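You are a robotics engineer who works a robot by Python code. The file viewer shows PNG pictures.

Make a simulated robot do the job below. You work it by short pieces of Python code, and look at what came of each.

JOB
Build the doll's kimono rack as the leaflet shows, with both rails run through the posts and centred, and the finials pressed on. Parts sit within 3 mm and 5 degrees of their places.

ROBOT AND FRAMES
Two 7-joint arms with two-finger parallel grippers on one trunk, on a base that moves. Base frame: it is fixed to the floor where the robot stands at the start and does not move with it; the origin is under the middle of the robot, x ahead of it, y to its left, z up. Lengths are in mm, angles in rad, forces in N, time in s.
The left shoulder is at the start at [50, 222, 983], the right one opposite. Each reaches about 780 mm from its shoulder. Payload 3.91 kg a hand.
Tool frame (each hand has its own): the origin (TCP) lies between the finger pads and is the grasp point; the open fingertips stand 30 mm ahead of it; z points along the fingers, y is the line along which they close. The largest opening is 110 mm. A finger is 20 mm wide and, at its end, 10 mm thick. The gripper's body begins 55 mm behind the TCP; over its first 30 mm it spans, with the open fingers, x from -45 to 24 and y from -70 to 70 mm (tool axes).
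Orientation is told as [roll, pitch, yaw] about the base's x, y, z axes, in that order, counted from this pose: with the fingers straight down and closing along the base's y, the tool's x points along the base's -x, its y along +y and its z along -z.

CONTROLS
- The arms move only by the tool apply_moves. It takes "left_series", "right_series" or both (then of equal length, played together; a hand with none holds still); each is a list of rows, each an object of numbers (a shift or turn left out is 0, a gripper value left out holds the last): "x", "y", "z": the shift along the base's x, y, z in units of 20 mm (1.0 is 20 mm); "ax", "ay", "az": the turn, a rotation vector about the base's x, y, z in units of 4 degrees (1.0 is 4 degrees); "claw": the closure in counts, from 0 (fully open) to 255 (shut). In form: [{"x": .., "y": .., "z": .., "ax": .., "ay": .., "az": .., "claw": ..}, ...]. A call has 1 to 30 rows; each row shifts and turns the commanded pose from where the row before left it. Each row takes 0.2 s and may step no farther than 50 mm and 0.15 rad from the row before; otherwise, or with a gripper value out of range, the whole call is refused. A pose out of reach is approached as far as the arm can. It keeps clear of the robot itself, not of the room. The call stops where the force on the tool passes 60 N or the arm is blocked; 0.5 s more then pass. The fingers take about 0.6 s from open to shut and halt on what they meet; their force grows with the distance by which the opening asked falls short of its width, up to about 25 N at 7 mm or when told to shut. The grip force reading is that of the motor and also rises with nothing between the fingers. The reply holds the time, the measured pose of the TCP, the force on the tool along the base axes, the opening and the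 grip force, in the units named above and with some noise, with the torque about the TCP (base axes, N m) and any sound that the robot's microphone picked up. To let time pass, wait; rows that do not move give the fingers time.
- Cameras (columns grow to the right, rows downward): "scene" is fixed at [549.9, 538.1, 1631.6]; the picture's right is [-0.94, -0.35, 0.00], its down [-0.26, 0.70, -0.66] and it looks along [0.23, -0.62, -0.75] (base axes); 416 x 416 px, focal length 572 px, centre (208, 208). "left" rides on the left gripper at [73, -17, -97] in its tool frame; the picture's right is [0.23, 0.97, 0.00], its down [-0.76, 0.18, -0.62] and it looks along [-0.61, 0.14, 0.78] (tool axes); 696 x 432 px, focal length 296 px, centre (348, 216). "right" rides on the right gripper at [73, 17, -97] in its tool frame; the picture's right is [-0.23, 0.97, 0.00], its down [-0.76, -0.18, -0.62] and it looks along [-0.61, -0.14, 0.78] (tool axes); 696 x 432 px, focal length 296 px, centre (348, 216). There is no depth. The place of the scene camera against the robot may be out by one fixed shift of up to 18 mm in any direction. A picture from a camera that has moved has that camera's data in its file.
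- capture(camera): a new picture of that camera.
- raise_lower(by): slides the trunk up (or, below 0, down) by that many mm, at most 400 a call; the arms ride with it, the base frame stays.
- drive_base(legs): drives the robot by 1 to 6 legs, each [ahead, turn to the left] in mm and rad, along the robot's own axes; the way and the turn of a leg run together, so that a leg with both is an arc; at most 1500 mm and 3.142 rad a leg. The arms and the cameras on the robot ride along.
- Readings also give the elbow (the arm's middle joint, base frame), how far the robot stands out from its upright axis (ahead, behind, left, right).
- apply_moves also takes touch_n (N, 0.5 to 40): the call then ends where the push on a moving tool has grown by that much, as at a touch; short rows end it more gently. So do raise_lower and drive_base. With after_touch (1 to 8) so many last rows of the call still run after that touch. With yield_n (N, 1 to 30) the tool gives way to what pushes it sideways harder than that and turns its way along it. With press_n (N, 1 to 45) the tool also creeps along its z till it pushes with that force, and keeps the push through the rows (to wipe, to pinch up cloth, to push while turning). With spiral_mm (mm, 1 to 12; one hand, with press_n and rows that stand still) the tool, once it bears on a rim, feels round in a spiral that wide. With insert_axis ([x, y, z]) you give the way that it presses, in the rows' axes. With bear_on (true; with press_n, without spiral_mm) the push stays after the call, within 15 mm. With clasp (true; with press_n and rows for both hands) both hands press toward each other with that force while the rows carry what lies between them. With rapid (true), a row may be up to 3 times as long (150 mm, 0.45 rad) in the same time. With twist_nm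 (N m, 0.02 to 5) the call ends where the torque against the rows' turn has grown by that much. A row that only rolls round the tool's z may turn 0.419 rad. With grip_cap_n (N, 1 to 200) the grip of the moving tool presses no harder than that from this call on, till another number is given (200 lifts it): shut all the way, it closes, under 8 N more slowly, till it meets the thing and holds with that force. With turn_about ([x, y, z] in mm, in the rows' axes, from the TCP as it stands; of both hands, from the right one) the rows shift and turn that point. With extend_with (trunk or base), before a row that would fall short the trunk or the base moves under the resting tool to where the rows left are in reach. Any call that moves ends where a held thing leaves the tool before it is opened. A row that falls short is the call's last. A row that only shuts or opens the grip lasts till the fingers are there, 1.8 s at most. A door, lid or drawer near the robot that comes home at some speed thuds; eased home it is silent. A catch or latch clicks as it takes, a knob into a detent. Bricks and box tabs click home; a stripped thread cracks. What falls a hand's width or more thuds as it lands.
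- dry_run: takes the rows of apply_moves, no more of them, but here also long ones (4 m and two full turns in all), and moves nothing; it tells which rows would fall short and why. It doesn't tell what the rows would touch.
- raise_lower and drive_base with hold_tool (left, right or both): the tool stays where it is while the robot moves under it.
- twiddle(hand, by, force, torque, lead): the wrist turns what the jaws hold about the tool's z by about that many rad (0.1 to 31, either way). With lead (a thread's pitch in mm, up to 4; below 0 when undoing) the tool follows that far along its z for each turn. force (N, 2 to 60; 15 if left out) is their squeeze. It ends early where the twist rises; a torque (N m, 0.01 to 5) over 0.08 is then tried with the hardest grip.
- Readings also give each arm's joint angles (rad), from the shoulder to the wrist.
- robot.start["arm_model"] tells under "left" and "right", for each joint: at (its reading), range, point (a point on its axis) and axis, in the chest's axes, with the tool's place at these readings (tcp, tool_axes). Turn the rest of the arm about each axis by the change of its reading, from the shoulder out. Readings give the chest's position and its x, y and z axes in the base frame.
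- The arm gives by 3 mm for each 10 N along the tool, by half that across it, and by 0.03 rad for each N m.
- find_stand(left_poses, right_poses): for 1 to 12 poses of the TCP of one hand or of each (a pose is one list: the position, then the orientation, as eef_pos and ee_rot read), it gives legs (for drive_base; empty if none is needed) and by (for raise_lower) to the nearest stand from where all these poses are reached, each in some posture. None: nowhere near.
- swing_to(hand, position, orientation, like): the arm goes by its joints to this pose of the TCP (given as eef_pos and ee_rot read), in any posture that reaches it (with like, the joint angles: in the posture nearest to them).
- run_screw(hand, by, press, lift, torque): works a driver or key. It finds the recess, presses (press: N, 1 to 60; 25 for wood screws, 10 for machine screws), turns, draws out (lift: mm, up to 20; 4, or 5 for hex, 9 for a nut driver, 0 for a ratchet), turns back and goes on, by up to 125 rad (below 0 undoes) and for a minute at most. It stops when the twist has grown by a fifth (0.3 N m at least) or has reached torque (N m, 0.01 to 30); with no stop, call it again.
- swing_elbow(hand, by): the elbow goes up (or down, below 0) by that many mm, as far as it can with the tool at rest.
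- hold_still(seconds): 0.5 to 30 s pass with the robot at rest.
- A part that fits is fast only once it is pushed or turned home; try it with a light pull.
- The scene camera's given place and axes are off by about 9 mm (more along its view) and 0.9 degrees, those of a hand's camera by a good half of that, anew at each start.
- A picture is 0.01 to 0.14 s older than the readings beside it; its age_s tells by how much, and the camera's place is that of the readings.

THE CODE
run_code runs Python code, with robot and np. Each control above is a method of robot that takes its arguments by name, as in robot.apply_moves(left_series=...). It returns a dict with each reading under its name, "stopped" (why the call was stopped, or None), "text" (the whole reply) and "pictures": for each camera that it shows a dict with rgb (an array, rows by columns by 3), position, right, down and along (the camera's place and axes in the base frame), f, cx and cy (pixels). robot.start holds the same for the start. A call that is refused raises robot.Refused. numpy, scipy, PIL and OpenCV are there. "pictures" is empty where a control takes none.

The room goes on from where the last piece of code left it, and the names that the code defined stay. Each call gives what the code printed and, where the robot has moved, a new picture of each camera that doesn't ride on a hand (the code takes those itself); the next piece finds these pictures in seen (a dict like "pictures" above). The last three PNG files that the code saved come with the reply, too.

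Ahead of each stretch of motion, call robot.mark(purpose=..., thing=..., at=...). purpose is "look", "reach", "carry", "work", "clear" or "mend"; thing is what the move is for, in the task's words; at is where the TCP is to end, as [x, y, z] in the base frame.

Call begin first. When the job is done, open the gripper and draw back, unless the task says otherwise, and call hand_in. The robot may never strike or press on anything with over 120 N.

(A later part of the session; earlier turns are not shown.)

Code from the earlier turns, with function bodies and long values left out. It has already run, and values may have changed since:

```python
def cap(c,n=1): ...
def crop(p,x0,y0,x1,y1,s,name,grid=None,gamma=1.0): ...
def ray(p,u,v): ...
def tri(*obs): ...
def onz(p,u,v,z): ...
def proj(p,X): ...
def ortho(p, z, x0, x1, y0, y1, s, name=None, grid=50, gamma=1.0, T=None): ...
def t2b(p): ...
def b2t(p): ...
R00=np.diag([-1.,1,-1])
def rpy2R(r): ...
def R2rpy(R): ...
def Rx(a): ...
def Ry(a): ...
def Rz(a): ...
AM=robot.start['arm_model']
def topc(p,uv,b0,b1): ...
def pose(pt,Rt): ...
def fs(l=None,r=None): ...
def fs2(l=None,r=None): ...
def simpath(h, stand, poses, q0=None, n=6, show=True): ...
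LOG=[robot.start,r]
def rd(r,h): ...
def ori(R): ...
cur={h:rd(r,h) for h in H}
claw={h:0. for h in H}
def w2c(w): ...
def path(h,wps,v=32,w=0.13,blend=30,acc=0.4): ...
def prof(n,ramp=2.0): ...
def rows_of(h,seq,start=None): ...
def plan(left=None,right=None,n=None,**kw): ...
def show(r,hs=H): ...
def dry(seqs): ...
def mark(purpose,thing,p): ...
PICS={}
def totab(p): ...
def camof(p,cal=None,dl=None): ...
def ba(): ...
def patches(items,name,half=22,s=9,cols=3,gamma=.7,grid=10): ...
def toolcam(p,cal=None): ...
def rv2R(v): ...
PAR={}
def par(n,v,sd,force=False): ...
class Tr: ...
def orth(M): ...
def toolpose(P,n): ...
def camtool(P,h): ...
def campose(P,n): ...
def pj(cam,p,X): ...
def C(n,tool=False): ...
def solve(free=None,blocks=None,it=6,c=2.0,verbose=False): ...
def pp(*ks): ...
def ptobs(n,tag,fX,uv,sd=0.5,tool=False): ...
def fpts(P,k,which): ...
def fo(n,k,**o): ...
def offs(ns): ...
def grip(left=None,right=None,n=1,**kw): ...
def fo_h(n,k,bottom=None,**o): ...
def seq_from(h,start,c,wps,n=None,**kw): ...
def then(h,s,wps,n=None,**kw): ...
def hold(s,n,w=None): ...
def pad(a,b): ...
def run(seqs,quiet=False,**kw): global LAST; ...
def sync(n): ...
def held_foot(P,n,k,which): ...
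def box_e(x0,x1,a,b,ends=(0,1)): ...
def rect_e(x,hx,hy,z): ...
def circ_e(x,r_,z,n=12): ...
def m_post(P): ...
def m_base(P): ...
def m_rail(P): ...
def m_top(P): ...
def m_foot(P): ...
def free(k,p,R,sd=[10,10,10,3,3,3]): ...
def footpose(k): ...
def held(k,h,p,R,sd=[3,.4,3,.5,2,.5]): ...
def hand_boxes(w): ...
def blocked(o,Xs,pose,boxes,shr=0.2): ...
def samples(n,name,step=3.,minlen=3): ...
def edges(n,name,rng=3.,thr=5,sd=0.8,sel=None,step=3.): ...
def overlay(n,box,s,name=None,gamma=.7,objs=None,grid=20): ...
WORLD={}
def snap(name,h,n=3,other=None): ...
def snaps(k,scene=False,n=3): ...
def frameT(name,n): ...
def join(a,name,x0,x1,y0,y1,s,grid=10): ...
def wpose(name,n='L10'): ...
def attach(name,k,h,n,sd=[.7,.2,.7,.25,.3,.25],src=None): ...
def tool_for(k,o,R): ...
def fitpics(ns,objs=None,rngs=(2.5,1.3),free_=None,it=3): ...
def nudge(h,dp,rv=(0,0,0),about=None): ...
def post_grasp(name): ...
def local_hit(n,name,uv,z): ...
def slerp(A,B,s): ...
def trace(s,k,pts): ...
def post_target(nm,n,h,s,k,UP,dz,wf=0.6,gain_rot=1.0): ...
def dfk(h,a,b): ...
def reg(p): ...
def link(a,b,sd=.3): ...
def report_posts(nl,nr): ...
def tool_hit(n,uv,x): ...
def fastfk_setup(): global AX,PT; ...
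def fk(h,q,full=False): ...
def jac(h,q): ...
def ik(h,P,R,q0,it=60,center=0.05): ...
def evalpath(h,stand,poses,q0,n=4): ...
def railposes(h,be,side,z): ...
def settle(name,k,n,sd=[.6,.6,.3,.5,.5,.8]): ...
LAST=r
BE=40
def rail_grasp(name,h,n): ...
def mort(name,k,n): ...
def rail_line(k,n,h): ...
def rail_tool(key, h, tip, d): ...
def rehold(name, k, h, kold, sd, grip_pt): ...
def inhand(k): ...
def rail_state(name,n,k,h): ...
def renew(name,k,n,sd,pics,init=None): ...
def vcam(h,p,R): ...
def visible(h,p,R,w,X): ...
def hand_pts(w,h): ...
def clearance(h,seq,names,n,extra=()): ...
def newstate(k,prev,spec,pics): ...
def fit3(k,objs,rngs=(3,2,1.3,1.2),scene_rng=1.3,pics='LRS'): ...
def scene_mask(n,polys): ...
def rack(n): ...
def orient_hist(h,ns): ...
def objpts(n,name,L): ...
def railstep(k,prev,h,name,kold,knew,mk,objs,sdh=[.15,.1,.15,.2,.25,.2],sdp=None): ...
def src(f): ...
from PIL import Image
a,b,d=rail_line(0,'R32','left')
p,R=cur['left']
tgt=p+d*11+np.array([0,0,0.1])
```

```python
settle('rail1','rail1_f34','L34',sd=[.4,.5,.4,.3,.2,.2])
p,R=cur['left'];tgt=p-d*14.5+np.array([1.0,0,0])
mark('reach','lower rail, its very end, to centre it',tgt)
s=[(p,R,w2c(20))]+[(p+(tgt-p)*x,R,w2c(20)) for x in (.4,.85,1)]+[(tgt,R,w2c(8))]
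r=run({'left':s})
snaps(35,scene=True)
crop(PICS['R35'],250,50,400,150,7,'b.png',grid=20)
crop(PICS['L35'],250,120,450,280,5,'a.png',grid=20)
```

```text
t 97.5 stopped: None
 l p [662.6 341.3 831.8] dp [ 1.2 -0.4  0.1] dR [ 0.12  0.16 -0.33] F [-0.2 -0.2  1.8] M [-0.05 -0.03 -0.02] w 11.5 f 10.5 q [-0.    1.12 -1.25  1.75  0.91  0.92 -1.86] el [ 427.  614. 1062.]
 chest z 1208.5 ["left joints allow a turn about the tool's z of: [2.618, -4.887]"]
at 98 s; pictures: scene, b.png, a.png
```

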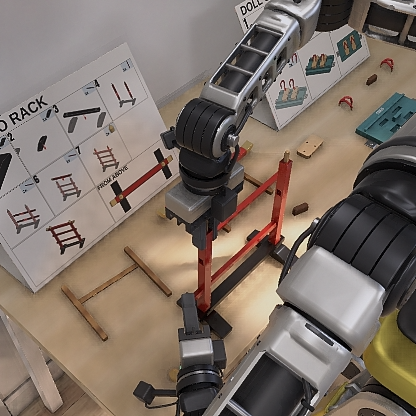

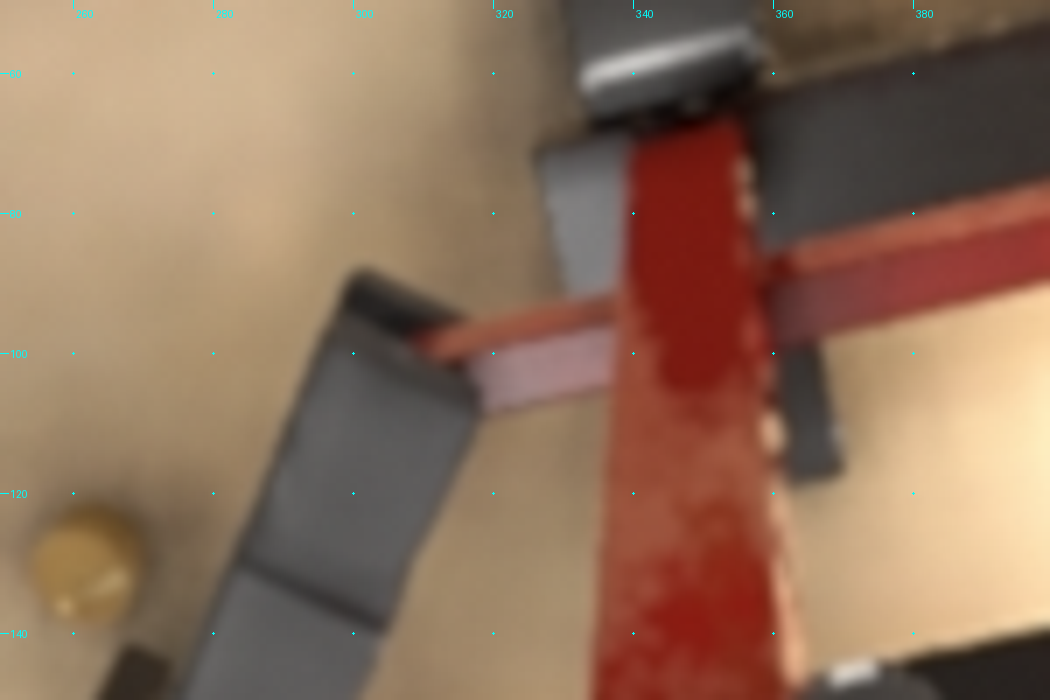

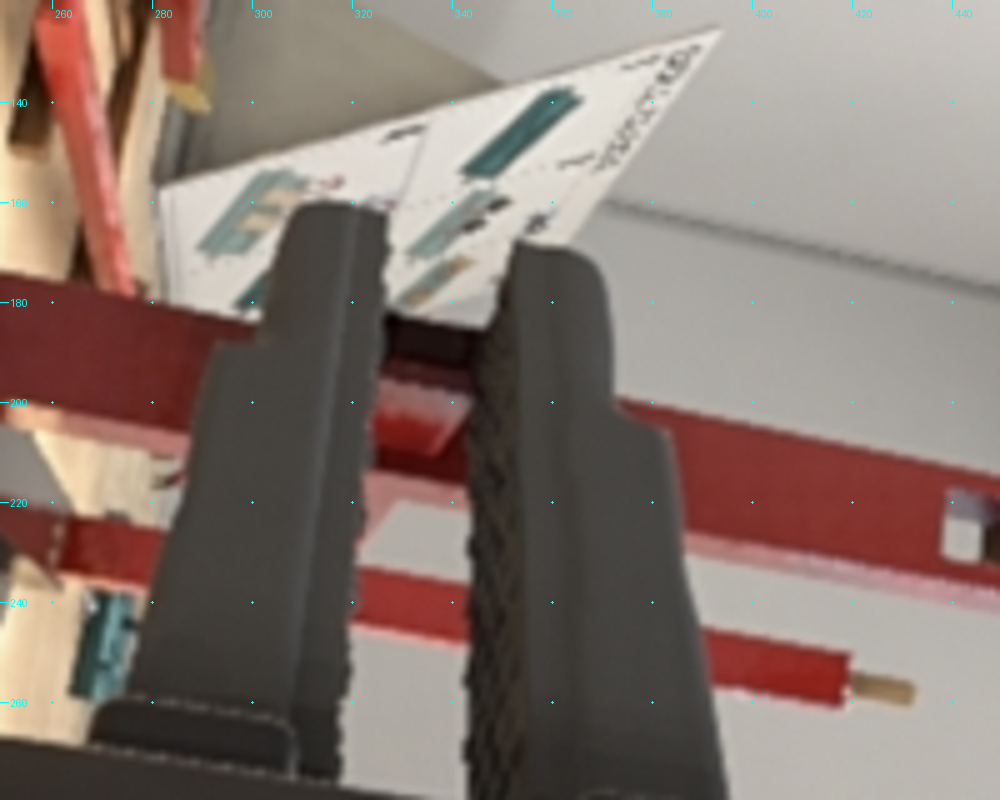

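```python
p,R=cur['left'];tgt=p+d*13.8+np.array([0,0,0.25])
mark('work','lower rail, centring it',tgt)
r=run(plan(left=[(tgt,R)],n=4),touch_n=3.5)
snaps(36,scene=True)
link('L34','L35');link('L35','L36');link('R34','R35',.15);link('R35','R36',.15)
Pk=['L36','R36','S36']
newstate(36,'R34',dict(post1=[.4,.6,.2,.3,.2,.5],post2=[.5,1,.4,2,.7,.7],base=[.4,.6,.2,.1,.1,.15],footA=[.4,.6,.2,.2,.2,.4],footB=[.4,.6,.2,.2,.2,.4]),Pk)
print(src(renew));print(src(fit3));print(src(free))
```

```text
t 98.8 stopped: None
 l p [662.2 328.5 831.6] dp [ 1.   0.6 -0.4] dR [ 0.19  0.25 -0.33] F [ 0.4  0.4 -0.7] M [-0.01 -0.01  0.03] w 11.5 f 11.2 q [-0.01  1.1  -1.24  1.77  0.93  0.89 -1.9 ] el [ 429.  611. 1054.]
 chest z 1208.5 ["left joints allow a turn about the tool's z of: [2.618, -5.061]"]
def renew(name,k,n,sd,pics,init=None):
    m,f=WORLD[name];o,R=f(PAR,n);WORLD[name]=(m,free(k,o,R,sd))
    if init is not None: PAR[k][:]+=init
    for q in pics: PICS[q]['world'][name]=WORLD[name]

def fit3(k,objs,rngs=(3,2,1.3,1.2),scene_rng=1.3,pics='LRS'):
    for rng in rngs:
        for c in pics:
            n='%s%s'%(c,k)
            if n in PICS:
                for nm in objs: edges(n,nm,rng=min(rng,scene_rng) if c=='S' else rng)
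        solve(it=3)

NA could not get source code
at 99 s; pictures: scene
```

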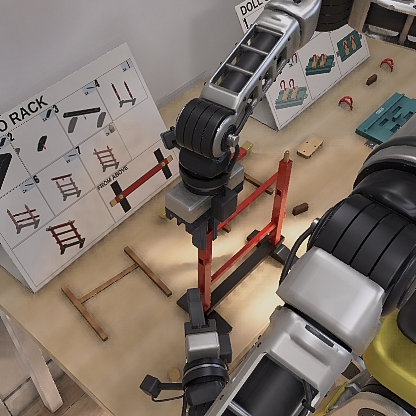

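```python
o,R=wpose('rail1','R34');WORLD['rail1']=(WORLD['rail1'][0],free('rail1_f36',o+d*13.8,R,[.5,.7,.5,.5,.3,.3]))
for q in Pk: PICS[q]['world']['rail1']=WORLD['rail1']
fit3(36,['post1','post2','base','footA','footB','rail1'],rngs=(2,1.3,1.2))
rack('R36');rail_state('rail1','R36',0,'left')
print(toolpose(PAR,'L34')[0],toolpose(PAR,'L35')[0],toolpose(PAR,'L36')[0])
overlay('R36',(480,0,696,110),5,'a.png',objs=['post2','rail1'])
overlay('S36',(170,140,310,350),5,'b.png',objs=['post1','post2','rail1'])
crop(PICS['S36'],170,140,310,350,5,'c.png')
```

```text
post1 base [677.98 288.05 772.01] top [677.48 287.9  982.01] lean u,v (deg) [-0.14 -0.04] yaw -0.4
post2 base [676.62  89.05 771.83] top [676.74  88.   981.83] lean u,v (deg) [ 0.03 -0.29] yaw 0.8
bar holes [677.84 288.7  765.85] [676.81  88.7  765.56] feet [678.14 288.58 759.65] [676.91  88.66 759.61]
tip (along,u,z) [223.78  -0.11  -0.84] end [-25.33   0.6    0.39] roll 0.2
[660.713 327.047 831.658] [661.479 341.226 831.625] [661.569 328.052 831.601]
at 99 s; pictures: a.png, b.png, c.png
```

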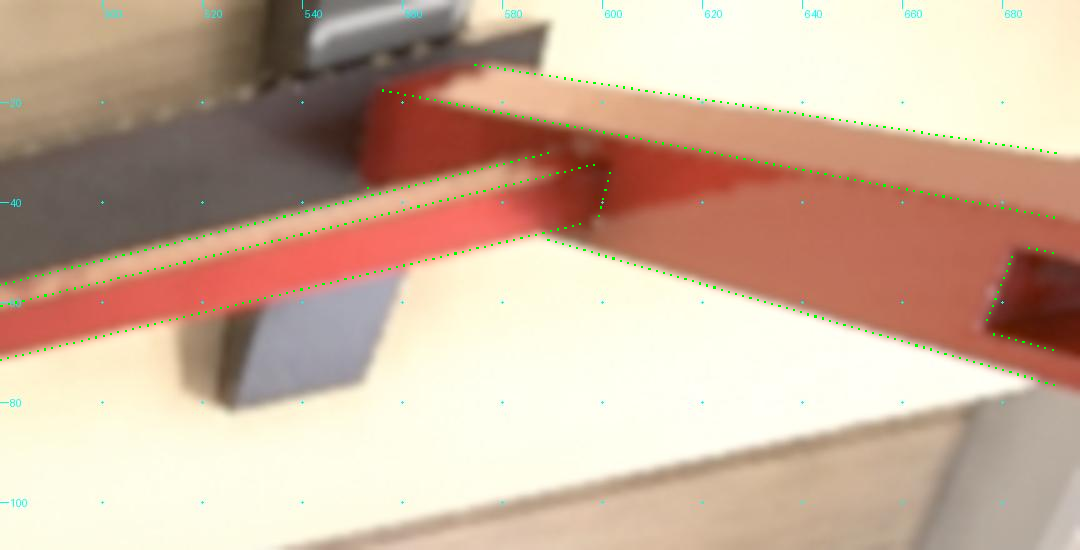

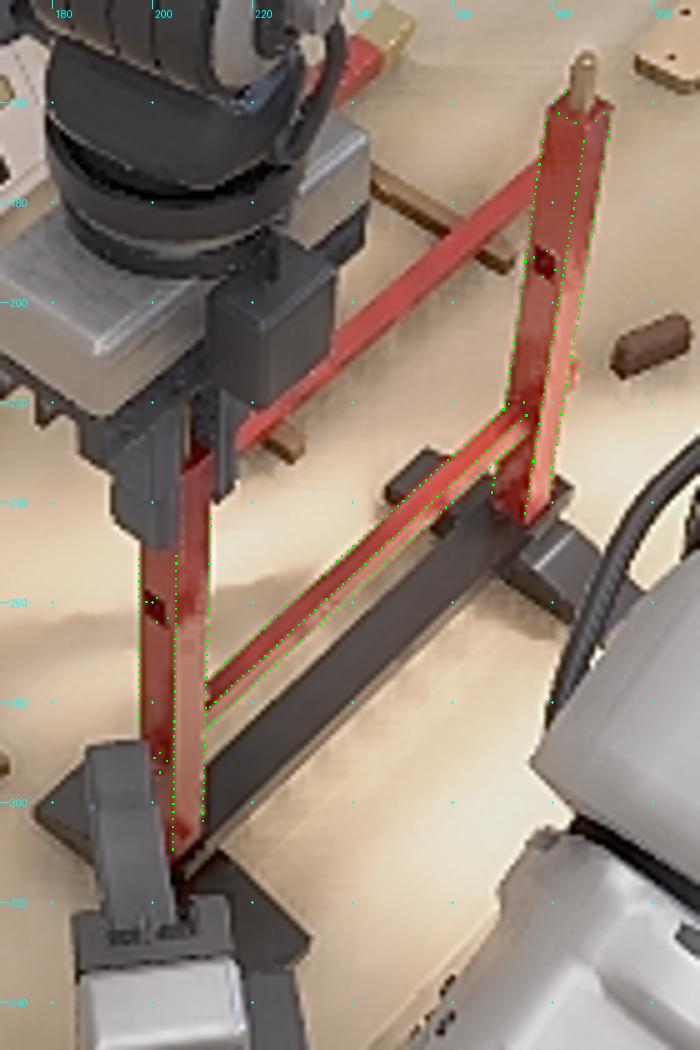

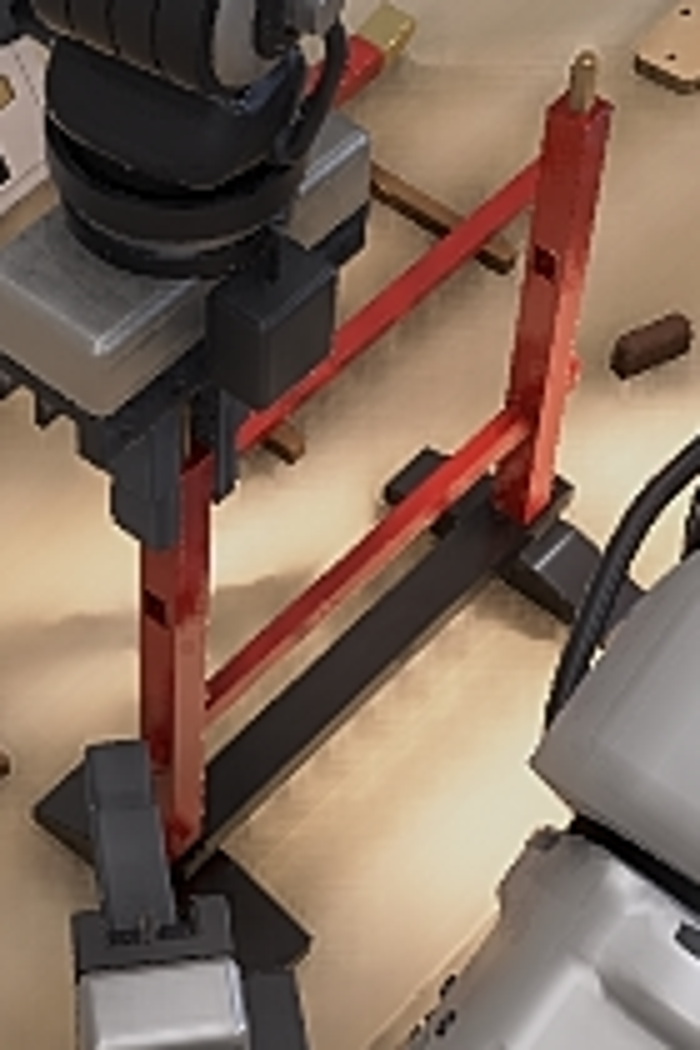

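```python
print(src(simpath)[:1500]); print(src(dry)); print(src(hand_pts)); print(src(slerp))
g2,Rg2=rail_grasp('rail2','right','R36');print(g2,Rg2.round(3),BE, wpose('rail2','R36'))
print(PAR['rail'],PAR['post'])
```

```text
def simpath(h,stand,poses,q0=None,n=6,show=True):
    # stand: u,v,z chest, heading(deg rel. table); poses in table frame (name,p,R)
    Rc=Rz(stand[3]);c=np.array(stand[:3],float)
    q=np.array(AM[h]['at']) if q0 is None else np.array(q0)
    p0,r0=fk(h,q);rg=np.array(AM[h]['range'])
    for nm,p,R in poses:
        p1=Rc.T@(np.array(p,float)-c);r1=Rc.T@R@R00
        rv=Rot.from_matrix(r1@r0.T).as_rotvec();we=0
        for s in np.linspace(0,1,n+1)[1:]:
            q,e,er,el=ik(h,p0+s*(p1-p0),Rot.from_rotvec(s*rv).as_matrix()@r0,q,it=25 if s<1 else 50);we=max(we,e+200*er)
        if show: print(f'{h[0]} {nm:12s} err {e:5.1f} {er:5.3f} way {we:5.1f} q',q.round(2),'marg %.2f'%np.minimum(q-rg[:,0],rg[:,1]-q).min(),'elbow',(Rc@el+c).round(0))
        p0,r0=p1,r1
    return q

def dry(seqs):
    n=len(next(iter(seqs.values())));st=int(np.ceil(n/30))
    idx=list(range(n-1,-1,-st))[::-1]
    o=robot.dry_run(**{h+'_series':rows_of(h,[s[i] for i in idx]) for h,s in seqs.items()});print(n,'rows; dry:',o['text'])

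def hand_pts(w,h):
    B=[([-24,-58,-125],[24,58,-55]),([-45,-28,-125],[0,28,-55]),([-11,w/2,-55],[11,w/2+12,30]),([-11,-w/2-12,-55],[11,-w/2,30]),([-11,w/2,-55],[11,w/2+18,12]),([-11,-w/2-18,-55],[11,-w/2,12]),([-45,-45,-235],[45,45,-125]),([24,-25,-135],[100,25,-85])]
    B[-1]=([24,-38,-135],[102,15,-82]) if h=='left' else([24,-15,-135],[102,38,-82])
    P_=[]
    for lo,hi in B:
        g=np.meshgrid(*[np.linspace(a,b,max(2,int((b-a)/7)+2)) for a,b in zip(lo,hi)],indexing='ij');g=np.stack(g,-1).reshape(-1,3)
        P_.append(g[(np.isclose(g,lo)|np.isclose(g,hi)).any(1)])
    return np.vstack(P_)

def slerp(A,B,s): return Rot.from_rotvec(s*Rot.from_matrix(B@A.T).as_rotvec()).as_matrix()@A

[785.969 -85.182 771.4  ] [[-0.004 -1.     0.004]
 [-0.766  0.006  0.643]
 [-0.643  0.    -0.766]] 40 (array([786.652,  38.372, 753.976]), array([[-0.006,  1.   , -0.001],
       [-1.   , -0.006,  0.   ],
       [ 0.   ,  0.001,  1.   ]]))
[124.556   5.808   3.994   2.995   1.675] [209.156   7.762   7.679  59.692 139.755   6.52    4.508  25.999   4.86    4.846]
at 99 s; pictures: none, as the robot has not moved
```

```python
from scipy.spatial import cKDTree
def handgap(sq):
    out=[]
    for (pl,Rl,cl),(pr,Rr,cr) in zip(sq['left'],sq['right']):
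        A=hand_pts(110*(1-cl/255),'left')@Rl.T+pl;B=hand_pts(110*(1-cr/255),'right')@Rr.T+pr
        out.append(cKDTree(A).query(B)[0].min())
    return np.round(out)
pl,Rl=cur['left'];pr,Rr=cur['right']
RL0=ori(Rz(0))
top2=wpose('post2','R36')[0]+wpose('post2','R36')[1][:,0]*210
LW=[(pl-Rl[:,2]*28+[0,6,0],Rl,26),((600,365,915),slerp(Rl,RL0,.22),34),((590,280,1020),slerp(Rl,RL0,.62)),((640,130,1055),slerp(Rl,RL0,.95)),((676.7,88.3,1040),RL0),((676.7,88.3,990),RL0)]
pre2=g2-Rg2[:,2]*30
RW=[(pr+[12,0,40],Rr,34),((760,200,1055),slerp(Rr,Rg2,.2)),((795,-30,960),slerp(Rr,Rg2,.7)),(g2-Rg2[:,2]*75,Rg2,30),(pre2,Rg2,30)]
c0=dict(claw);claw['left']=w2c(26);claw['right']=w2c(34)
sq=plan(left=LW,right=RW);claw.update(c0)
RACK=['post1','post2','base','footA','footB','rail1']
print(clearance('left',sq['left'],RACK,'R36'));print(clearance('right',sq['right'],RACK+['top','rail2'],'R36'));print(handgap(sq))
dry(sq)
st=(373,130,1208.5,0)
ql=LAST['left_joint angles'] if 'left_joint angles' in LAST else None
print([k for k in LAST])
```

```text
[ 7. 15. 30. 41. 53. 60. 62. 57. 52. 47. 43. 41. 43. 44. 43. 42. 49. 63. 75. 53. 33. 16.  5. 10.  9.  9.]
[  9.   9.   6.  20.  40.  64.  87.  88.  74.  64.  60.  62.  69.  81.  96. 112. 127. 139. 123. 103.  83.  67.  52.  35.  20.  15.]
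[ 99. 114. 126. 132. 144. 163. 180. 191. 200. 213. 227. 241. 253. 267. 275. 274. 270. 263. 257. 252. 248. 243. 232. 219. 207. 202.]
26 rows; dry: left hand would fall short: row 9, 10, 11, 12, 13, 14, 15, 16, 17, 18, 19, 20, 21, 22 (row 9: joint 4 at its end (1 is at the shoulder); short by 18.0 mm and 0.122 rad; the last pose is in reach with the trunk moved by -300.0 mm; with extend_with the robot looks for a place from which the rows are in reach)
['stopped', 'text', 't', 'left_eef_pos', 'left_ee_rot', 'left_force', 'left_wrist_torque', 'left_gripper_width', 'left_finger_force', 'left_joint angles', 'left_elbow', 'right_eef_pos', 'right_ee_rot', 'right_force', 'right_wrist_torque', 'right_gripper_width', 'right_finger_force', 'right_joint angles', 'right_elbow', "left joints allow a turn about the tool's z of", 'trunk travel left (down, up)', 'robot x, y, heading', 'stands out', 'chest position', 'chest axes', 'pictures']
at 99 s; pictures: scene
```

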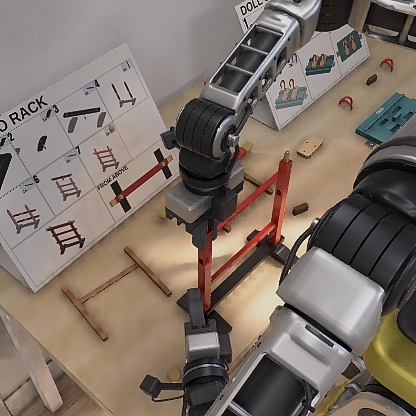

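```python
ql=LAST['left_joint angles'];qr=LAST['right_joint angles']
print(np.array(AM['left']['range']))
LW=[(pl-Rl[:,2]*20+[0,14,0],Rl,26),((670,375,920),slerp(Rl,RL0,.15),34),((700,350,1030),slerp(Rl,RL0,.4)),((700,230,1062),slerp(Rl,RL0,.72)),((680,105,1058),slerp(Rl,RL0,.98)),((676.7,88.3,1040),RL0),((676.7,88.3,990),RL0)]
simpath('left',st,[('w%d'%i,w[0],w[1]@R00.T) for i,w in enumerate(LW)],q0=ql)
claw['left']=w2c(26);claw['right']=w2c(34)
sq=plan(left=LW,right=RW);claw.update(c0)
print(clearance('left',sq['left'],RACK,'R36'));print(handgap(sq))
dry(sq)
```

```text
[[-1.152  2.967]
 [-0.401  2.566]
 [-2.566  2.566]
 [ 0.035  2.513]
 [-2.862  2.862]
 [-2.007  2.007]
 [-3.002  3.002]]
l w0           err   0.0 0.000 way   0.0 q [-0.23  1.12 -1.01  1.75  0.79  0.92 -1.78] marg 0.76 elbow [ 400.  613. 1065.]
l w1           err   0.0 0.000 way   0.0 q [-0.14  1.45 -1.11  2.23  1.49  0.88 -2.04] marg 0.28 elbow [ 424.  646. 1154.]
l w2           err 146.1 0.381 way 222.2 q [-0.14  1.68 -0.52  2.49  2.84  1.13 -2.5 ] marg 0.02 elbow [ 443.  649. 1227.]
l w3           err 141.9 0.752 way 292.3 q [ 0.6  -0.14 -0.63  2.49  2.84  1.99 -2.98] marg 0.02 elbow [602. 300. 976.]
l w4           err 163.6 0.827 way 369.7 q [ 0.48 -0.38 -0.59  2.08  2.33  1.99 -2.98] marg 0.02 elbow [563. 231. 974.]
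l w5           err 160.3 0.732 way 324.4 q [ 0.38 -0.38 -0.59  2.01  2.34  1.99 -2.98] marg 0.02 elbow [540. 231. 962.]
l w6           err 112.4 0.480 way 290.4 q [ 0.21 -0.38 -0.61  1.97  2.51  1.99 -2.92] marg 0.02 elbow [497. 231. 946.]
[ 7. 11. 21. 37. 49. 47. 44. 39. 33. 28. 16.  9. 12. 29. 43. 52. 59. 72. 53. 31. 19.  8. 10.  9.  9.]
[ 99. 110. 113. 107. 111. 122. 134. 149. 160. 172. 183. 192. 203. 212. 223. 229. 233. 234. 234. 234. 235. 230. 219. 207. 202.]
25 rows; dry: left hand would fall short: row 8, 9, 10, 11, 12, 13, 14, 15, 16, 17, 18, 19, 20, 21 (row 8: joint 4 at its end (1 is at the shoulder); short by 21.0 mm and 0.105 rad; the last pose is in reach with the trunk moved by -300.0 mm; with extend_with the robot looks for a place from which the rows are in reach)
at 99 s; pictures: scene
```

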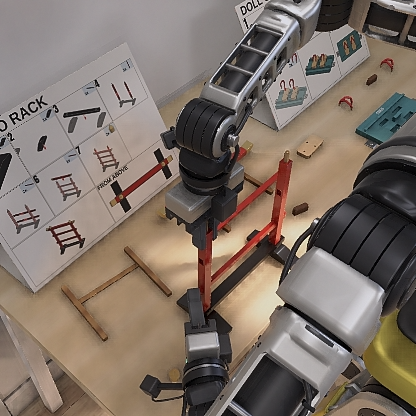

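```python
M1=ori(Rx(-40)@Rz(-90))
LW=[(pl-Rl[:,2]*15+[0,16,0],Rl,26),((690,385,850),slerp(Rl,M1,.45),34),((735,385,910),slerp(slerp(Rl,M1,.9),RL0,.15)),((750,310,1000),slerp(M1,RL0,.5)),((730,180,1040),slerp(M1,RL0,.85)),((690,92,1045),RL0),((676.7,88.3,1025),RL0),((676.7,88.3,990),RL0)]
simpath('left',st,[('w%d'%i,w[0],w[1]@R00.T) for i,w in enumerate(LW)],q0=ql)
claw['left']=w2c(26);claw['right']=w2c(34)
sq=plan(left=LW,right=RW);claw.update(c0)
print(clearance('left',sq['left'],RACK,'R36'));print(handgap(sq))
dry(sq)
```

```text
l w0           err   0.0 0.000 way   0.0 q [-0.23  1.12 -1.    1.75  0.78  0.91 -1.77] marg 0.76 elbow [ 400.  612. 1064.]
l w1           err   0.0 0.000 way   0.0 q [ 0.06  1.44 -1.06  2.02  0.83  0.25 -1.06] marg 0.49 elbow [ 436.  645. 1153.]
l w2           err   0.0 0.000 way   0.0 q [ 0.85  1.4  -1.31  2.03 -1.39  0.75  2.15] marg 0.48 elbow [ 478.  643. 1168.]
l w3           err  18.3 0.187 way  55.7 q [ 0.42  0.45 -0.18  2.2  -2.15  1.99  2.98] marg 0.02 elbow [550. 479. 970.]
l w4           err 191.8 1.309 way 453.5 q [ 0.59 -0.38 -0.56  2.4  -2.84  1.99  2.98] marg 0.02 elbow [588. 232. 992.]
l w5           err 116.8 1.499 way 464.2 q [ 0.4  -0.38 -0.86  2.2  -2.84  1.99  2.98] marg 0.02 elbow [540. 227. 964.]
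l w6           err 133.0 1.541 way 441.2 q [ 0.25 -0.38 -0.93  2.29 -2.84  1.99  2.98] marg 0.02 elbow [502. 227. 950.]
l w7           err 145.8 1.491 way 444.5 q [ 0.14 -0.38 -0.91  2.31 -2.84  1.99  2.98] marg 0.02 elbow [472. 227. 942.]
[ 7. 12. 21. 25. 30. 36. 41. 44. 44. 45. 49. 55. 62. 61. 54. 44. 37. 32. 32. 39. 55. 64. 72. 63. 35. 13.  4. 10.  9.  9.]
[ 98. 112. 129. 142. 154. 168. 184. 197. 205. 211. 221. 234. 250. 260. 262. 261. 262. 266. 270. 269. 264. 259. 252. 247. 242. 236. 228. 218. 207. 202.]
30 rows; dry: left hand would fall short: row 19, 20, 21, 22, 23, 24, 25, 26, 27 (row 19: joint 6, 7 at its end (1 is at the shoulder); short by 10.0 mm and 0.052 rad; the last pose is in reach with the trunk moved by -300.0 mm; with extend_with the robot looks for a place from which the rows are in reach)
at 99 s; pictures: scene
```

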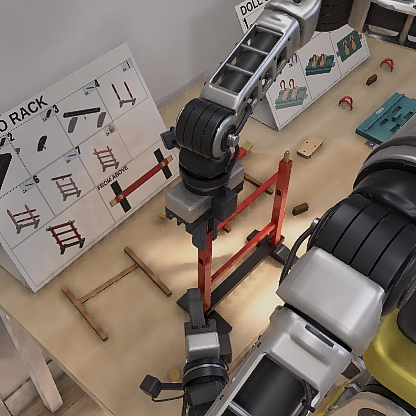

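```python
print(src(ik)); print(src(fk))
stc=np.array(st[:3],float)
def ikt(h,p,R,q0,it=120):
    q,e,er,el=ik(h,np.array(p,float)-stc,R,np.array(q0,float),it=it);return q,e,er,el+stc
def fkt(h,q):
    o=fk(h,q);return o[0]+stc,o[1]
print(fkt('left',np.array(ql)),cur['left'])
qe,e,er,el=ikt('left',(676.7,88.3,1040),RL0,[1.6,-.2,-1.76,1.5,-1.46,1.37,-1.7]);print(qe.round(2),e,er,el)
qe2,e,er,el=ikt('left',(676.7,88.3,987),RL0,qe);print(qe2.round(2),e,er,el)
qs=ikt('left',pl-Rl[:,2]*15+[0,16,0],Rl,ql)[0]
for s in np.linspace(0,1,11):
    p,R=fkt('left',qs+(qe-qs)*s);print(round(s,1),p.round(0),'z',R[:,2].round(2),'x',R[:,0].round(2))
```

```text
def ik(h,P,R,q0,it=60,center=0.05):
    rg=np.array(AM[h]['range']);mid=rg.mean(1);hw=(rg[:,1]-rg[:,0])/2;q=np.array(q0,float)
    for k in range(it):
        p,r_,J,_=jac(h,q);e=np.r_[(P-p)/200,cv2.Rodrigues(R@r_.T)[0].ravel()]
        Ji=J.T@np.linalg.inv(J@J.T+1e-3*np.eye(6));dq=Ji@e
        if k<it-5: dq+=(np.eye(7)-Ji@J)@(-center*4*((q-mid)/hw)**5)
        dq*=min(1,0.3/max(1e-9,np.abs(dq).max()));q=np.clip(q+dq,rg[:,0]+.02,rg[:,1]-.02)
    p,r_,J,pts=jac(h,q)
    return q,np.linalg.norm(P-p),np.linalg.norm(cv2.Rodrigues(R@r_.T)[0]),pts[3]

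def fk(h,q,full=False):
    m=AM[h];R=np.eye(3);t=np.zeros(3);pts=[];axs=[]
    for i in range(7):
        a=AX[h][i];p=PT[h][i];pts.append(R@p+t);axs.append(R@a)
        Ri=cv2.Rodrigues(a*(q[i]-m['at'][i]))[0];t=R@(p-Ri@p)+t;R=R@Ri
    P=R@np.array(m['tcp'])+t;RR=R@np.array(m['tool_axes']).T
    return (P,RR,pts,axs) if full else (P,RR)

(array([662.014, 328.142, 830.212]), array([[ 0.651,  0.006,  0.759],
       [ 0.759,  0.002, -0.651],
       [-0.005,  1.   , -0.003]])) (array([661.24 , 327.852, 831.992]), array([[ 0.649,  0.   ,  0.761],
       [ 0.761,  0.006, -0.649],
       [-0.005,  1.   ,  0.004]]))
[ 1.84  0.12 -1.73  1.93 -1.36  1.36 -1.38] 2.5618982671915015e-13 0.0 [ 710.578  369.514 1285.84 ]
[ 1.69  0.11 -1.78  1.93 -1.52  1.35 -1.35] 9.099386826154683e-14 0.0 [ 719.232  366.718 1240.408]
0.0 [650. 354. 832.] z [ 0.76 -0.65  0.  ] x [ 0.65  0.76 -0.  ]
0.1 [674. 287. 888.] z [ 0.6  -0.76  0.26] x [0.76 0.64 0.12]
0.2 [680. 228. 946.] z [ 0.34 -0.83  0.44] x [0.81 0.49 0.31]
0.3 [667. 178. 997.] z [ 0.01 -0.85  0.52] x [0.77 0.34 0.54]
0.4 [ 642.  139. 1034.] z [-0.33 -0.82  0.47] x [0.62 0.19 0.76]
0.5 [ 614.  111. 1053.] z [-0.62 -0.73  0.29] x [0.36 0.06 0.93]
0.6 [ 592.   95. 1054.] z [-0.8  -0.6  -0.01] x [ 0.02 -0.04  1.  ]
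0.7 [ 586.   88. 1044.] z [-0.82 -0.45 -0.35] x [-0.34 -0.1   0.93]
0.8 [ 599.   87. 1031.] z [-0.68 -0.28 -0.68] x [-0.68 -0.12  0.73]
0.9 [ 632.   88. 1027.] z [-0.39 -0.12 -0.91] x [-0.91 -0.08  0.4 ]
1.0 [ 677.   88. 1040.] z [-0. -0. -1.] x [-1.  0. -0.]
at 99 s; pictures: none, as the robot has not moved
```

```python
for r in LOG[-26:]:
    print(r['t'],np.round(r['left_joint angles'],2),rd(r,'left')[0].round(0),rd(r,'left')[1][:,2].round(2),rd(r,'left')[1][:,0].round(1),'|',np.round(r['right_joint angles'],2))
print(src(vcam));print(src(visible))
```

```text
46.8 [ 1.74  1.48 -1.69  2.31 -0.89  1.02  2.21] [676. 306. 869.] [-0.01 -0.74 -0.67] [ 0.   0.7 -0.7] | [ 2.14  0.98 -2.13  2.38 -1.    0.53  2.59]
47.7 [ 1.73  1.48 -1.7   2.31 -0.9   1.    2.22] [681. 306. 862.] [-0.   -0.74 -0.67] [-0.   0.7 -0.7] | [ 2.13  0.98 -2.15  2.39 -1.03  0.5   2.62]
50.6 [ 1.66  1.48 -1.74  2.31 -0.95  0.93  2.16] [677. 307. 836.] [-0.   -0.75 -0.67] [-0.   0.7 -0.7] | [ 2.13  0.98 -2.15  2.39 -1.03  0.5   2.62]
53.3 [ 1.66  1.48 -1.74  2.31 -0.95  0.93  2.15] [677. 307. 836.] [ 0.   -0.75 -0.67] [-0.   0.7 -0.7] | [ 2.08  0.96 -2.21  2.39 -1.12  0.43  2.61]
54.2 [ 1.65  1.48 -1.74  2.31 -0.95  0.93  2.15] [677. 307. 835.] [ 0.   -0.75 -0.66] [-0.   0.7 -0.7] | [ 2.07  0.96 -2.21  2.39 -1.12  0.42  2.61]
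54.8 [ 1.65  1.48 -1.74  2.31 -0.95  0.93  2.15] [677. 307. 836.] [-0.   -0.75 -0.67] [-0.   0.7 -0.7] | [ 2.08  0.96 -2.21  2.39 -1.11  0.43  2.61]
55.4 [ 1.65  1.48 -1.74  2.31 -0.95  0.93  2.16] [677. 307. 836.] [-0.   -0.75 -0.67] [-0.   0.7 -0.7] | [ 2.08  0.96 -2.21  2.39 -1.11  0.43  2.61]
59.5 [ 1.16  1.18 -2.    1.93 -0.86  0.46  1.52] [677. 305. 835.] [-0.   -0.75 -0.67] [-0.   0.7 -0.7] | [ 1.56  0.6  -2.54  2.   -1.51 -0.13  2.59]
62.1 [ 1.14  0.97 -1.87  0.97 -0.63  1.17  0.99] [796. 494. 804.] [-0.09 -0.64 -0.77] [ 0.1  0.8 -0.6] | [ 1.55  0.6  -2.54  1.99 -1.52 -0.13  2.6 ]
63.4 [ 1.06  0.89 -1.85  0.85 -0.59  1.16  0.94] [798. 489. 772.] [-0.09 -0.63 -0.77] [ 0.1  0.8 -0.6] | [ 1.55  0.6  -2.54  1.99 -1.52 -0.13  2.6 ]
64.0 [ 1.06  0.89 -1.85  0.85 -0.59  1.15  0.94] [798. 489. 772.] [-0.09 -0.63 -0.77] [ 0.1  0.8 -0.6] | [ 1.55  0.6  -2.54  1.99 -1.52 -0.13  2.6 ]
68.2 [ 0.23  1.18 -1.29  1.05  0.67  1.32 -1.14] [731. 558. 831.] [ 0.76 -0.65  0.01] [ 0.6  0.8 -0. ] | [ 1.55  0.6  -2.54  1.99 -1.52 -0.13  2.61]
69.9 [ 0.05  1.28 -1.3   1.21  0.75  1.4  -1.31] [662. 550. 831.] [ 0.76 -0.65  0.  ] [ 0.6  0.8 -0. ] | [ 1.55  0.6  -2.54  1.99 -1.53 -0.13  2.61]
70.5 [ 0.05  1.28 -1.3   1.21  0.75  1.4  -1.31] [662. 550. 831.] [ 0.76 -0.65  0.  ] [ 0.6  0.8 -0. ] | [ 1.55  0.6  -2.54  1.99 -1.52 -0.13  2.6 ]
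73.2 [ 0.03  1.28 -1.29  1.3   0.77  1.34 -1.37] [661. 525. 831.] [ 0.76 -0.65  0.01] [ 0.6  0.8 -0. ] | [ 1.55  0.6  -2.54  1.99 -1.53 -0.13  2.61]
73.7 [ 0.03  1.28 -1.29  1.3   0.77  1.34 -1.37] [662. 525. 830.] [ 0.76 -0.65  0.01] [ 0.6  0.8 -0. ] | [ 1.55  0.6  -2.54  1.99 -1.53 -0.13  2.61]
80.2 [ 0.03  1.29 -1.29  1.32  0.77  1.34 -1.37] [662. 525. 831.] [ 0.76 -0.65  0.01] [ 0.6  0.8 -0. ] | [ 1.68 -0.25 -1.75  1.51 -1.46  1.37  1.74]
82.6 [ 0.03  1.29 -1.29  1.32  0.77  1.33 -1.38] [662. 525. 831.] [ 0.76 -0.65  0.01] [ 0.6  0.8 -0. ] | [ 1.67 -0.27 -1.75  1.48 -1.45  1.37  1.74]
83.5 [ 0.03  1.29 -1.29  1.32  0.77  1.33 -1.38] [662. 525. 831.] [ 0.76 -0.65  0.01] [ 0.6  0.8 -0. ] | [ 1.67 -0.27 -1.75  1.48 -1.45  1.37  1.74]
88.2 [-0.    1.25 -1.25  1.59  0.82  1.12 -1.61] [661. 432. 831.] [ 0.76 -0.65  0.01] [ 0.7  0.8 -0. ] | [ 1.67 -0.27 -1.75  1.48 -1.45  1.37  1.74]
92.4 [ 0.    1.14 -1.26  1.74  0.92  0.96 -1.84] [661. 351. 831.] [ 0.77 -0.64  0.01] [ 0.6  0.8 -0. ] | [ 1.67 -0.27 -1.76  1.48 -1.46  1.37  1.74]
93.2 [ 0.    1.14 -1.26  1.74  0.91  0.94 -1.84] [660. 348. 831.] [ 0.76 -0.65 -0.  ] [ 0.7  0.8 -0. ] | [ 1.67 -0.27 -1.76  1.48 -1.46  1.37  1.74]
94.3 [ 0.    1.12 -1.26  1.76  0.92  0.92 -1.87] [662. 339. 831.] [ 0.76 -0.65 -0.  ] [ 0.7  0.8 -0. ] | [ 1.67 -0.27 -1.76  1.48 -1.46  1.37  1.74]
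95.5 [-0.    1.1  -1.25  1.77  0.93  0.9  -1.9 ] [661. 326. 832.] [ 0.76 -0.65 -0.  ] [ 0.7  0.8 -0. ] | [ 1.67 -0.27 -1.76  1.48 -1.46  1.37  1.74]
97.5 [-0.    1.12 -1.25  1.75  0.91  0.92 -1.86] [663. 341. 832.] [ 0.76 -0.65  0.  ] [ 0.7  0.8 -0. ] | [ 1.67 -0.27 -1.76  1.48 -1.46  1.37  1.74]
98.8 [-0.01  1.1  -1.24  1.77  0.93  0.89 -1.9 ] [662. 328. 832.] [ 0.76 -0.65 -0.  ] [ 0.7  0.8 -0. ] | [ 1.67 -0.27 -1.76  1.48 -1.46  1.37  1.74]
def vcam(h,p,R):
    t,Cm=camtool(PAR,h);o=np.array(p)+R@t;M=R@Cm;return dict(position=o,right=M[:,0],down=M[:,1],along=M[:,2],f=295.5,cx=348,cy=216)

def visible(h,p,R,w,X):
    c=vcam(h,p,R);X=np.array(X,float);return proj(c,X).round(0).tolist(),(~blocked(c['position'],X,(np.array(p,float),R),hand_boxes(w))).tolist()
at 99 s; pictures: none, as the robot has not moved
```

```python
qf=qe+np.array([0,0,0,0,np.pi,-2*qe[5],np.pi]);print(qf.round(2),fkt('left',qf))
for s in np.linspace(0,1,11):
    q=qs+(qf-qs)*s;p,R=fkt('left',q);print(round(s,1),q.round(2),p.round(0),'z',R[:,2].round(2),'x',R[:,0].round(2))
# visibility for yaw 180 with tilts
M=mort('post1',1,'R36')+[0,-8,0]
for yaw in (0,180):
  for th in (-30,-15,0,15,30):
    for z in (987,995):
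        R=ori(Ry(th)@Rz(yaw));p=np.array([676.7,88.3,968])-R[:,2]*(z-968)
        print(yaw,th,z,visible('left',p,R,15,[M,M+[0,-15,0],mort('post2',1,'R36')+[0,-11,0]]))
```

```text
[ 1.84  0.12 -1.73  1.93  1.79 -1.36  1.76] (array([ 676.857,   88.41 , 1039.867]), array([[-1., -0., -0.],
       [-0.,  1., -0.],
       [ 0., -0., -1.]]))
0.0 [-0.21  1.12 -1.03  1.75  0.8   0.91 -1.78] [650. 354. 832.] z [ 0.76 -0.65  0.  ] x [ 0.65  0.76 -0.  ]
0.1 [-0.    1.02 -1.1   1.77  0.9   0.68 -1.43] [704. 306. 831.] z [ 0.75 -0.66 -0.04] x [ 0.59  0.7  -0.41]
0.2 [ 0.2   0.92 -1.17  1.79  0.99  0.46 -1.07] [748. 250. 844.] z [ 0.7  -0.71 -0.09] x [ 0.43  0.52 -0.74]
0.3 [ 0.41  0.82 -1.24  1.81  1.09  0.23 -0.72] [779. 189. 871.] z [ 0.6  -0.79 -0.14] x [ 0.18  0.31 -0.93]
0.4 [ 0.61  0.72 -1.31  1.82  1.19  0.   -0.37] [791. 129. 905.] z [ 0.45 -0.87 -0.21] x [-0.13  0.17 -0.98]
0.5 [ 0.82  0.62 -1.38  1.84  1.29 -0.22 -0.01] [784.  77. 941.] z [ 0.28 -0.91 -0.3 ] x [-0.43  0.16 -0.89]
0.6 [ 1.02  0.52 -1.45  1.86  1.39 -0.45  0.34] [762.  40. 973.] z [ 0.1  -0.9  -0.43] x [-0.67  0.26 -0.69]
0.7 [ 1.23  0.42 -1.52  1.88  1.49 -0.68  0.7 ] [732.  22. 996.] z [-0.05 -0.79 -0.61] x [-0.82  0.38 -0.43]
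0.8 [ 1.43  0.32 -1.59  1.89  1.59 -0.91  1.05] [ 704.   26. 1010.] z [-0.13 -0.6  -0.79] x [-0.9   0.4  -0.16]
0.9 [ 1.64  0.22 -1.66  1.91  1.69 -1.13  1.41] [ 685.   50. 1022.] z [-0.11 -0.33 -0.94] x [-0.97  0.26  0.02]
1.0 [ 1.84  0.12 -1.73  1.93  1.79 -1.36  1.76] [ 677.   88. 1040.] z [-0. -0. -1.] x [-1. -0.  0.]
0 -30 987 ([[623.0, 173.0], [604.0, 169.0], [330.0, 100.0]], [True, True, True])
0 -30 995 ([[615.0, 167.0], [597.0, 163.0], [330.0, 96.0]], [True, True, True])
0 -15 987 ([[602.0, 185.0], [585.0, 181.0], [326.0, 119.0]], [True, True, True])
0 -15 995 ([[595.0, 179.0], [578.0, 175.0], [326.0, 115.0]], [True, True, True])
0 0 987 ([[586.0, 200.0], [569.0, 196.0], [322.0, 140.0]], [True, True, True])
0 0 995 ([[580.0, 194.0], [563.0, 190.0], [322.0, 135.0]], [True, True, True])
0 15 987 ([[574.0, 216.0], [558.0, 213.0], [317.0, 161.0]], [True, True, False])
0 15 995 ([[568.0, 210.0], [552.0, 207.0], [318.0, 155.0]], [True, True, True])
0 30 987 ([[567.0, 234.0], [550.0, 231.0], [313.0, 182.0]], [True, True, False])
0 30 995 ([[561.0, 227.0], [545.0, 224.0], [314.0, 176.0]], [True, True, False])
180 -30 987 ([[13.0, 120.0], [42.0, 126.0], [344.0, 188.0]], [True, True, True])
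180 -30 995 ([[25.0, 115.0], [52.0, 121.0], [344.0, 182.0]], [True, True, True])
180 -15 987 ([[11.0, 94.0], [40.0, 100.0], [349.0, 167.0]], [True, True, True])
180 -15 995 ([[23.0, 90.0], [51.0, 96.0], [349.0, 162.0]], [True, True, True])
180 0 987 ([[2.0, 67.0], [32.0, 74.0], [354.0, 147.0]], [True, True, True])
180 0 995 ([[14.0, 63.0], [44.0, 70.0], [354.0, 142.0]], [True, True, True])
180 15 987 ([[-15.0, 38.0], [17.0, 46.0], [360.0, 127.0]], [True, True, True])
180 15 995 ([[-1.0, 36.0], [30.0, 43.0], [360.0, 122.0]], [True, True, True])
180 30 987 ([[-42.0, 8.0], [-5.0, 17.0], [367.0, 109.0]], [True, True, True])
180 30 995 ([[-25.0, 7.0], [9.0, 15.0], [366.0, 105.0]], [True, True, True])
at 99 s; pictures: none, as the robot has not moved
```

```python
RL=ori(Ry(-12)@Rz(180));ax2=wpose('post2','R36');hp=ax2[0]+ax2[1][:,0]*(970-ax2[0][2]);hp[1]=88.5;print(hp)
pL=hp-RL[:,2]*23.5
LW=[(pl-Rl[:,2]*15+[0,16,0],Rl,26),((690,375,850),slerp(Rl,RL,.15),34),((745,350,915),slerp(Rl,RL,.42)),((760,265,1010),slerp(Rl,RL,.7)),((720,160,1050),slerp(Rl,RL,.92)),(pL-RL[:,2]*52,RL),(pL-RL[:,2]*30,RL),(pL,RL)]
simpath('left',st,[('w%d'%i,w[0],w[1]@R00.T) for i,w in enumerate(LW)],q0=ql)
claw['left']=w2c(26);claw['right']=w2c(34)
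sq=plan(left=LW,right=RW);claw.update(c0)
print(clearance('left',sq['left'],RACK,'R36'));print(handgap(sq))
dry(sq)
```

```text
[676.733  88.5   969.998]
l w0           err   0.0 0.000 way   0.0 q [-0.23  1.12 -1.    1.75  0.78  0.91 -1.77] marg 0.76 elbow [ 400.  612. 1064.]
l w1           err   0.0 0.000 way   0.0 q [-0.15  1.28 -0.92  1.88  0.8   0.61 -1.74] marg 0.64 elbow [ 420.  633. 1108.]
l w2           err   0.0 0.000 way   0.0 q [ 0.7   1.44 -1.4   2.18  0.83 -0.11 -1.66] marg 0.34 elbow [ 463.  645. 1165.]
l w3           err   0.0 0.000 way   0.0 q [ 1.14  1.05 -1.25  2.33  1.12 -1.16 -1.66] marg 0.18 elbow [ 575.  601. 1146.]
l w4           err   0.0 0.000 way   0.0 q [ 1.78  0.46 -1.68  2.19  1.45 -1.38 -1.34] marg 0.32 elbow [ 693.  467. 1264.]
l w5           err   0.0 0.000 way   0.0 q [ 1.88  0.08 -1.72  2.08  1.59 -1.4  -1.15] marg 0.43 elbow [ 708.  356. 1298.]
l w6           err   0.0 0.000 way   0.0 q [ 1.82  0.07 -1.75  2.07  1.52 -1.4  -1.14] marg 0.44 elbow [ 713.  355. 1278.]
l w7           err   0.0 0.000 way   0.0 q [ 1.72  0.07 -1.78  2.05  1.42 -1.41 -1.15] marg 0.46 elbow [ 719.  355. 1249.]
[ 7. 11. 25. 37. 47. 52. 51. 38. 22. 12. 17. 24. 41. 54. 76. 53. 27. 10.  6. 11.  9.  9.]
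[100. 118. 135. 144. 152. 153. 151. 147. 144. 144. 151. 163. 177. 189. 194. 201. 209. 218. 226. 222. 210. 205.]
22 rows; dry: every row is in reach
at 99 s; pictures: scene
```

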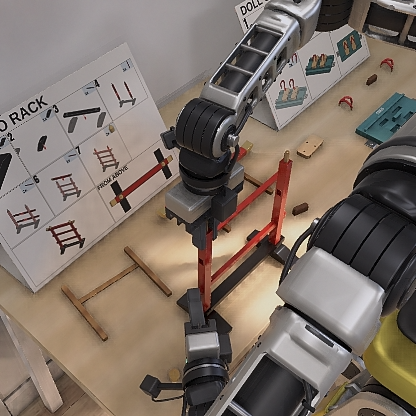

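```python
LW=[(pl-Rl[:,2]*12+[0,18,0],Rl,26),((690,382,850),slerp(Rl,RL,.15),34),((750,372,925),slerp(Rl,RL,.42)),((768,280,1030),slerp(Rl,RL,.72)),((720,160,1066),slerp(Rl,RL,.94)),(pL-RL[:,2]*68,RL),(pL-RL[:,2]*30,RL),(pL,RL)]
RW=[(pr+[20,0,45],Rr,34),((765,200,1060),slerp(Rr,Rg2,.2)),((795,-30,960),slerp(Rr,Rg2,.7)),(g2-Rg2[:,2]*75,Rg2,30),(pre2,Rg2,30)]
claw['left']=w2c(26);claw['right']=w2c(34)
sq=plan(left=LW,right=RW,n=26);claw.update(c0)
print(clearance('left',sq['left'],RACK,'R36'));print(clearance('right',sq['right'],RACK+['top','rail2'],'R36'));print(handgap(sq))
dry(sq)
# reach of the right arm for the rest of the rail-2 job
o2,R2=wpose('rail2','R36');Rrel=Rg2.T@R2;orel=Rg2.T@(o2-g2)
def rtool(tip,d):
    x=-d;z=np.array([-1.,0,0]);z-=x*(z@x);z/=np.linalg.norm(z);R=np.stack([x,np.cross(z,x),z],1);Rt=R@Rrel.T
    return np.array(tip)-d*PAR['rail'][0]-Rt@orel,Rt
a,b,d2=rail_line(1,'R36','right');print(a,b,d2)
P=[('w%d'%i,w[0],w[1]@R00.T) for i,w in enumerate(RW)]+[('grasp',g2,Rg2@R00.T),('lift',g2+[0,-20,60],Rg2@R00.T)]
pa,Ra=rtool(a-d2*20,d2);pb,Rb=rtool(a+d2*210,d2);print(pa,pb,Ra.round(2))
P+=[('mid',(760,-170,890),slerp(Rg2,Ra,.6)@R00.T),('pre',pa,Ra@R00.T),('end',pb,Rb@R00.T)]
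simpath('right',st,P,q0=qr);
```

```text
[ 7. 11. 25. 39. 52. 61. 67. 67. 59. 46. 34. 37. 46. 52. 62. 65. 74. 75. 54. 35. 26. 21. 13. 10.  9.  9.]
[  9.   9.  11.  23.  43.  66.  89.  95.  80.  69.  64.  64.  70.  80.  95. 111. 126. 139. 124. 104.  84.  68.  53.  35.  20.  15.]
[ 99. 114. 131. 141. 148. 151. 153. 153. 150. 145. 144. 148. 156. 167. 178. 183. 188. 192. 200. 208. 216. 225. 228. 221. 210. 205.]
26 rows; dry: every row is in reach
[676.699  88.35  911.587] [677.646 287.954 911.763] [0.005 1.    0.001]
[ 658.047 -179.683  911.37 ] [659.138  50.315 911.574] [[ 0.64 -0.    0.77]
 [-0.77  0.    0.64]
 [-0.   -1.   -0.  ]]
r w0           err   0.0 0.000 way   0.0 q [ 1.76 -0.26 -1.71  1.42 -1.36  1.42  1.65] marg 0.14 elbow [ 701.    3. 1259.]
r w1           err   0.0 0.000 way   0.0 q [ 1.79  0.1  -1.7   1.53 -1.24  1.37  1.69] marg 0.50 elbow [ 715. -103. 1270.]
r w2           err   0.0 0.000 way   0.0 q [ 1.29  0.93 -1.47  1.76 -1.31  1.21  1.8 ] marg 0.75 elbow [ 610. -319. 1156.]
r w3           err   0.0 0.000 way   0.0 q [ 0.78  1.07 -1.26  1.47 -1.13  0.98  1.6 ] marg 1.02 elbow [ 540. -344. 1099.]
r w4           err   0.0 0.000 way   0.0 q [ 0.71  0.96 -1.23  1.42 -1.2   0.93  1.62] marg 1.07 elbow [ 549. -326. 1072.]
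r grasp        err   0.0 0.000 way   0.0 q [ 0.68  0.89 -1.23  1.37 -1.24  0.9   1.62] marg 1.11 elbow [ 555. -312. 1056.]
r lift         err   0.0 0.000 way   0.0 q [ 0.76  1.03 -1.22  1.53 -1.21  0.96  1.7 ] marg 0.99 elbow [ 544. -338. 1090.]
r mid          err   0.0 0.000 way   0.0 q [-0.22  1.4  -0.5   1.89 -0.09  0.3  -0.09] marg 0.63 elbow [ 427. -384. 1145.]
r pre          err   0.0 0.000 way   0.0 q [-0.83  0.55  0.37  1.9  -0.58  0.88 -0.46] marg 0.32 elbow [ 251. -253. 1026.]
r end          err   0.0 0.000 way   0.0 q [-0.68  0.37 -0.31  2.16 -0.87  0.29 -0.64] marg 0.35 elbow [ 261. -195.  980.]
at 99 s; pictures: scene
```

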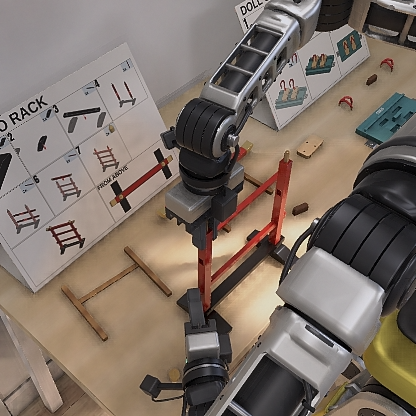

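```python
c=w2c(30)
seq=[(np.array(p,float),R@R00,c) for _,p,R in P[:-1]]+[(pa+(pb-pa)*s,Ra,c) for s in (.25,.5,.75,1)]
seqL=[(np.array(w[0],float),w[1],c) for w in LW];seqL+=[seqL[-1]]*(len(seq)-len(seqL))
dry({'right':seq,'left':seqL})
```

```text
13 rows; dry: every row is in reach
at 99 s; pictures: scene
```

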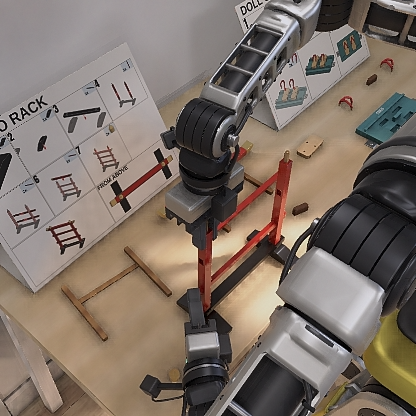

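```python
mark('clear','lower rail and left post',pl)
r=grip(left=26,right=34,quiet=True)
sq=plan(left=LW,right=RW,n=26)
mark('reach','upper rail (right hand); right post to steady it (left hand)',pre2)
r=run(sq,touch_n=None) if False else run(sq)
snaps(37,scene=True)
for n in ('L37','R37'):
    Image.fromarray(PICS[n]['rgb']).resize((1392,864),Image.LANCZOS).save(n+'.png')
```

```text
t 106.8 stopped: None
 l p [672.8  89.3 992.6] dp [ 0.9  0.8 -0.4] dR [0.17 0.14 0.09] F [-1.1  0.3 -0.3] M [-0.01 -0.01 -0.03] w 33.7 f 0.1 q [ 1.85  0.03 -1.89  2.04  1.5  -1.26 -1.13] el [ 712.  346. 1286.]
 r p [ 787.6 -105.   793.3] dp [ 1.7 -0.5 -1.1] dR [-0.06  0.   -0.22] F [-0.3 -0.6  0.2] M [-0.    0.01  0.  ] w 30.2 f 0.1 q [ 1.    0.98 -1.67  1.42 -0.94  0.78  1.51] el [ 577. -330. 1110.]
 chest z 1207.7 ["left joints allow a turn about the tool's z of: [1.745, -4.189]", "right joints allow a turn about the tool's z of: [2.094, -4.538]"]
at 107 s; pictures: scene, L37.png, R37.png
```

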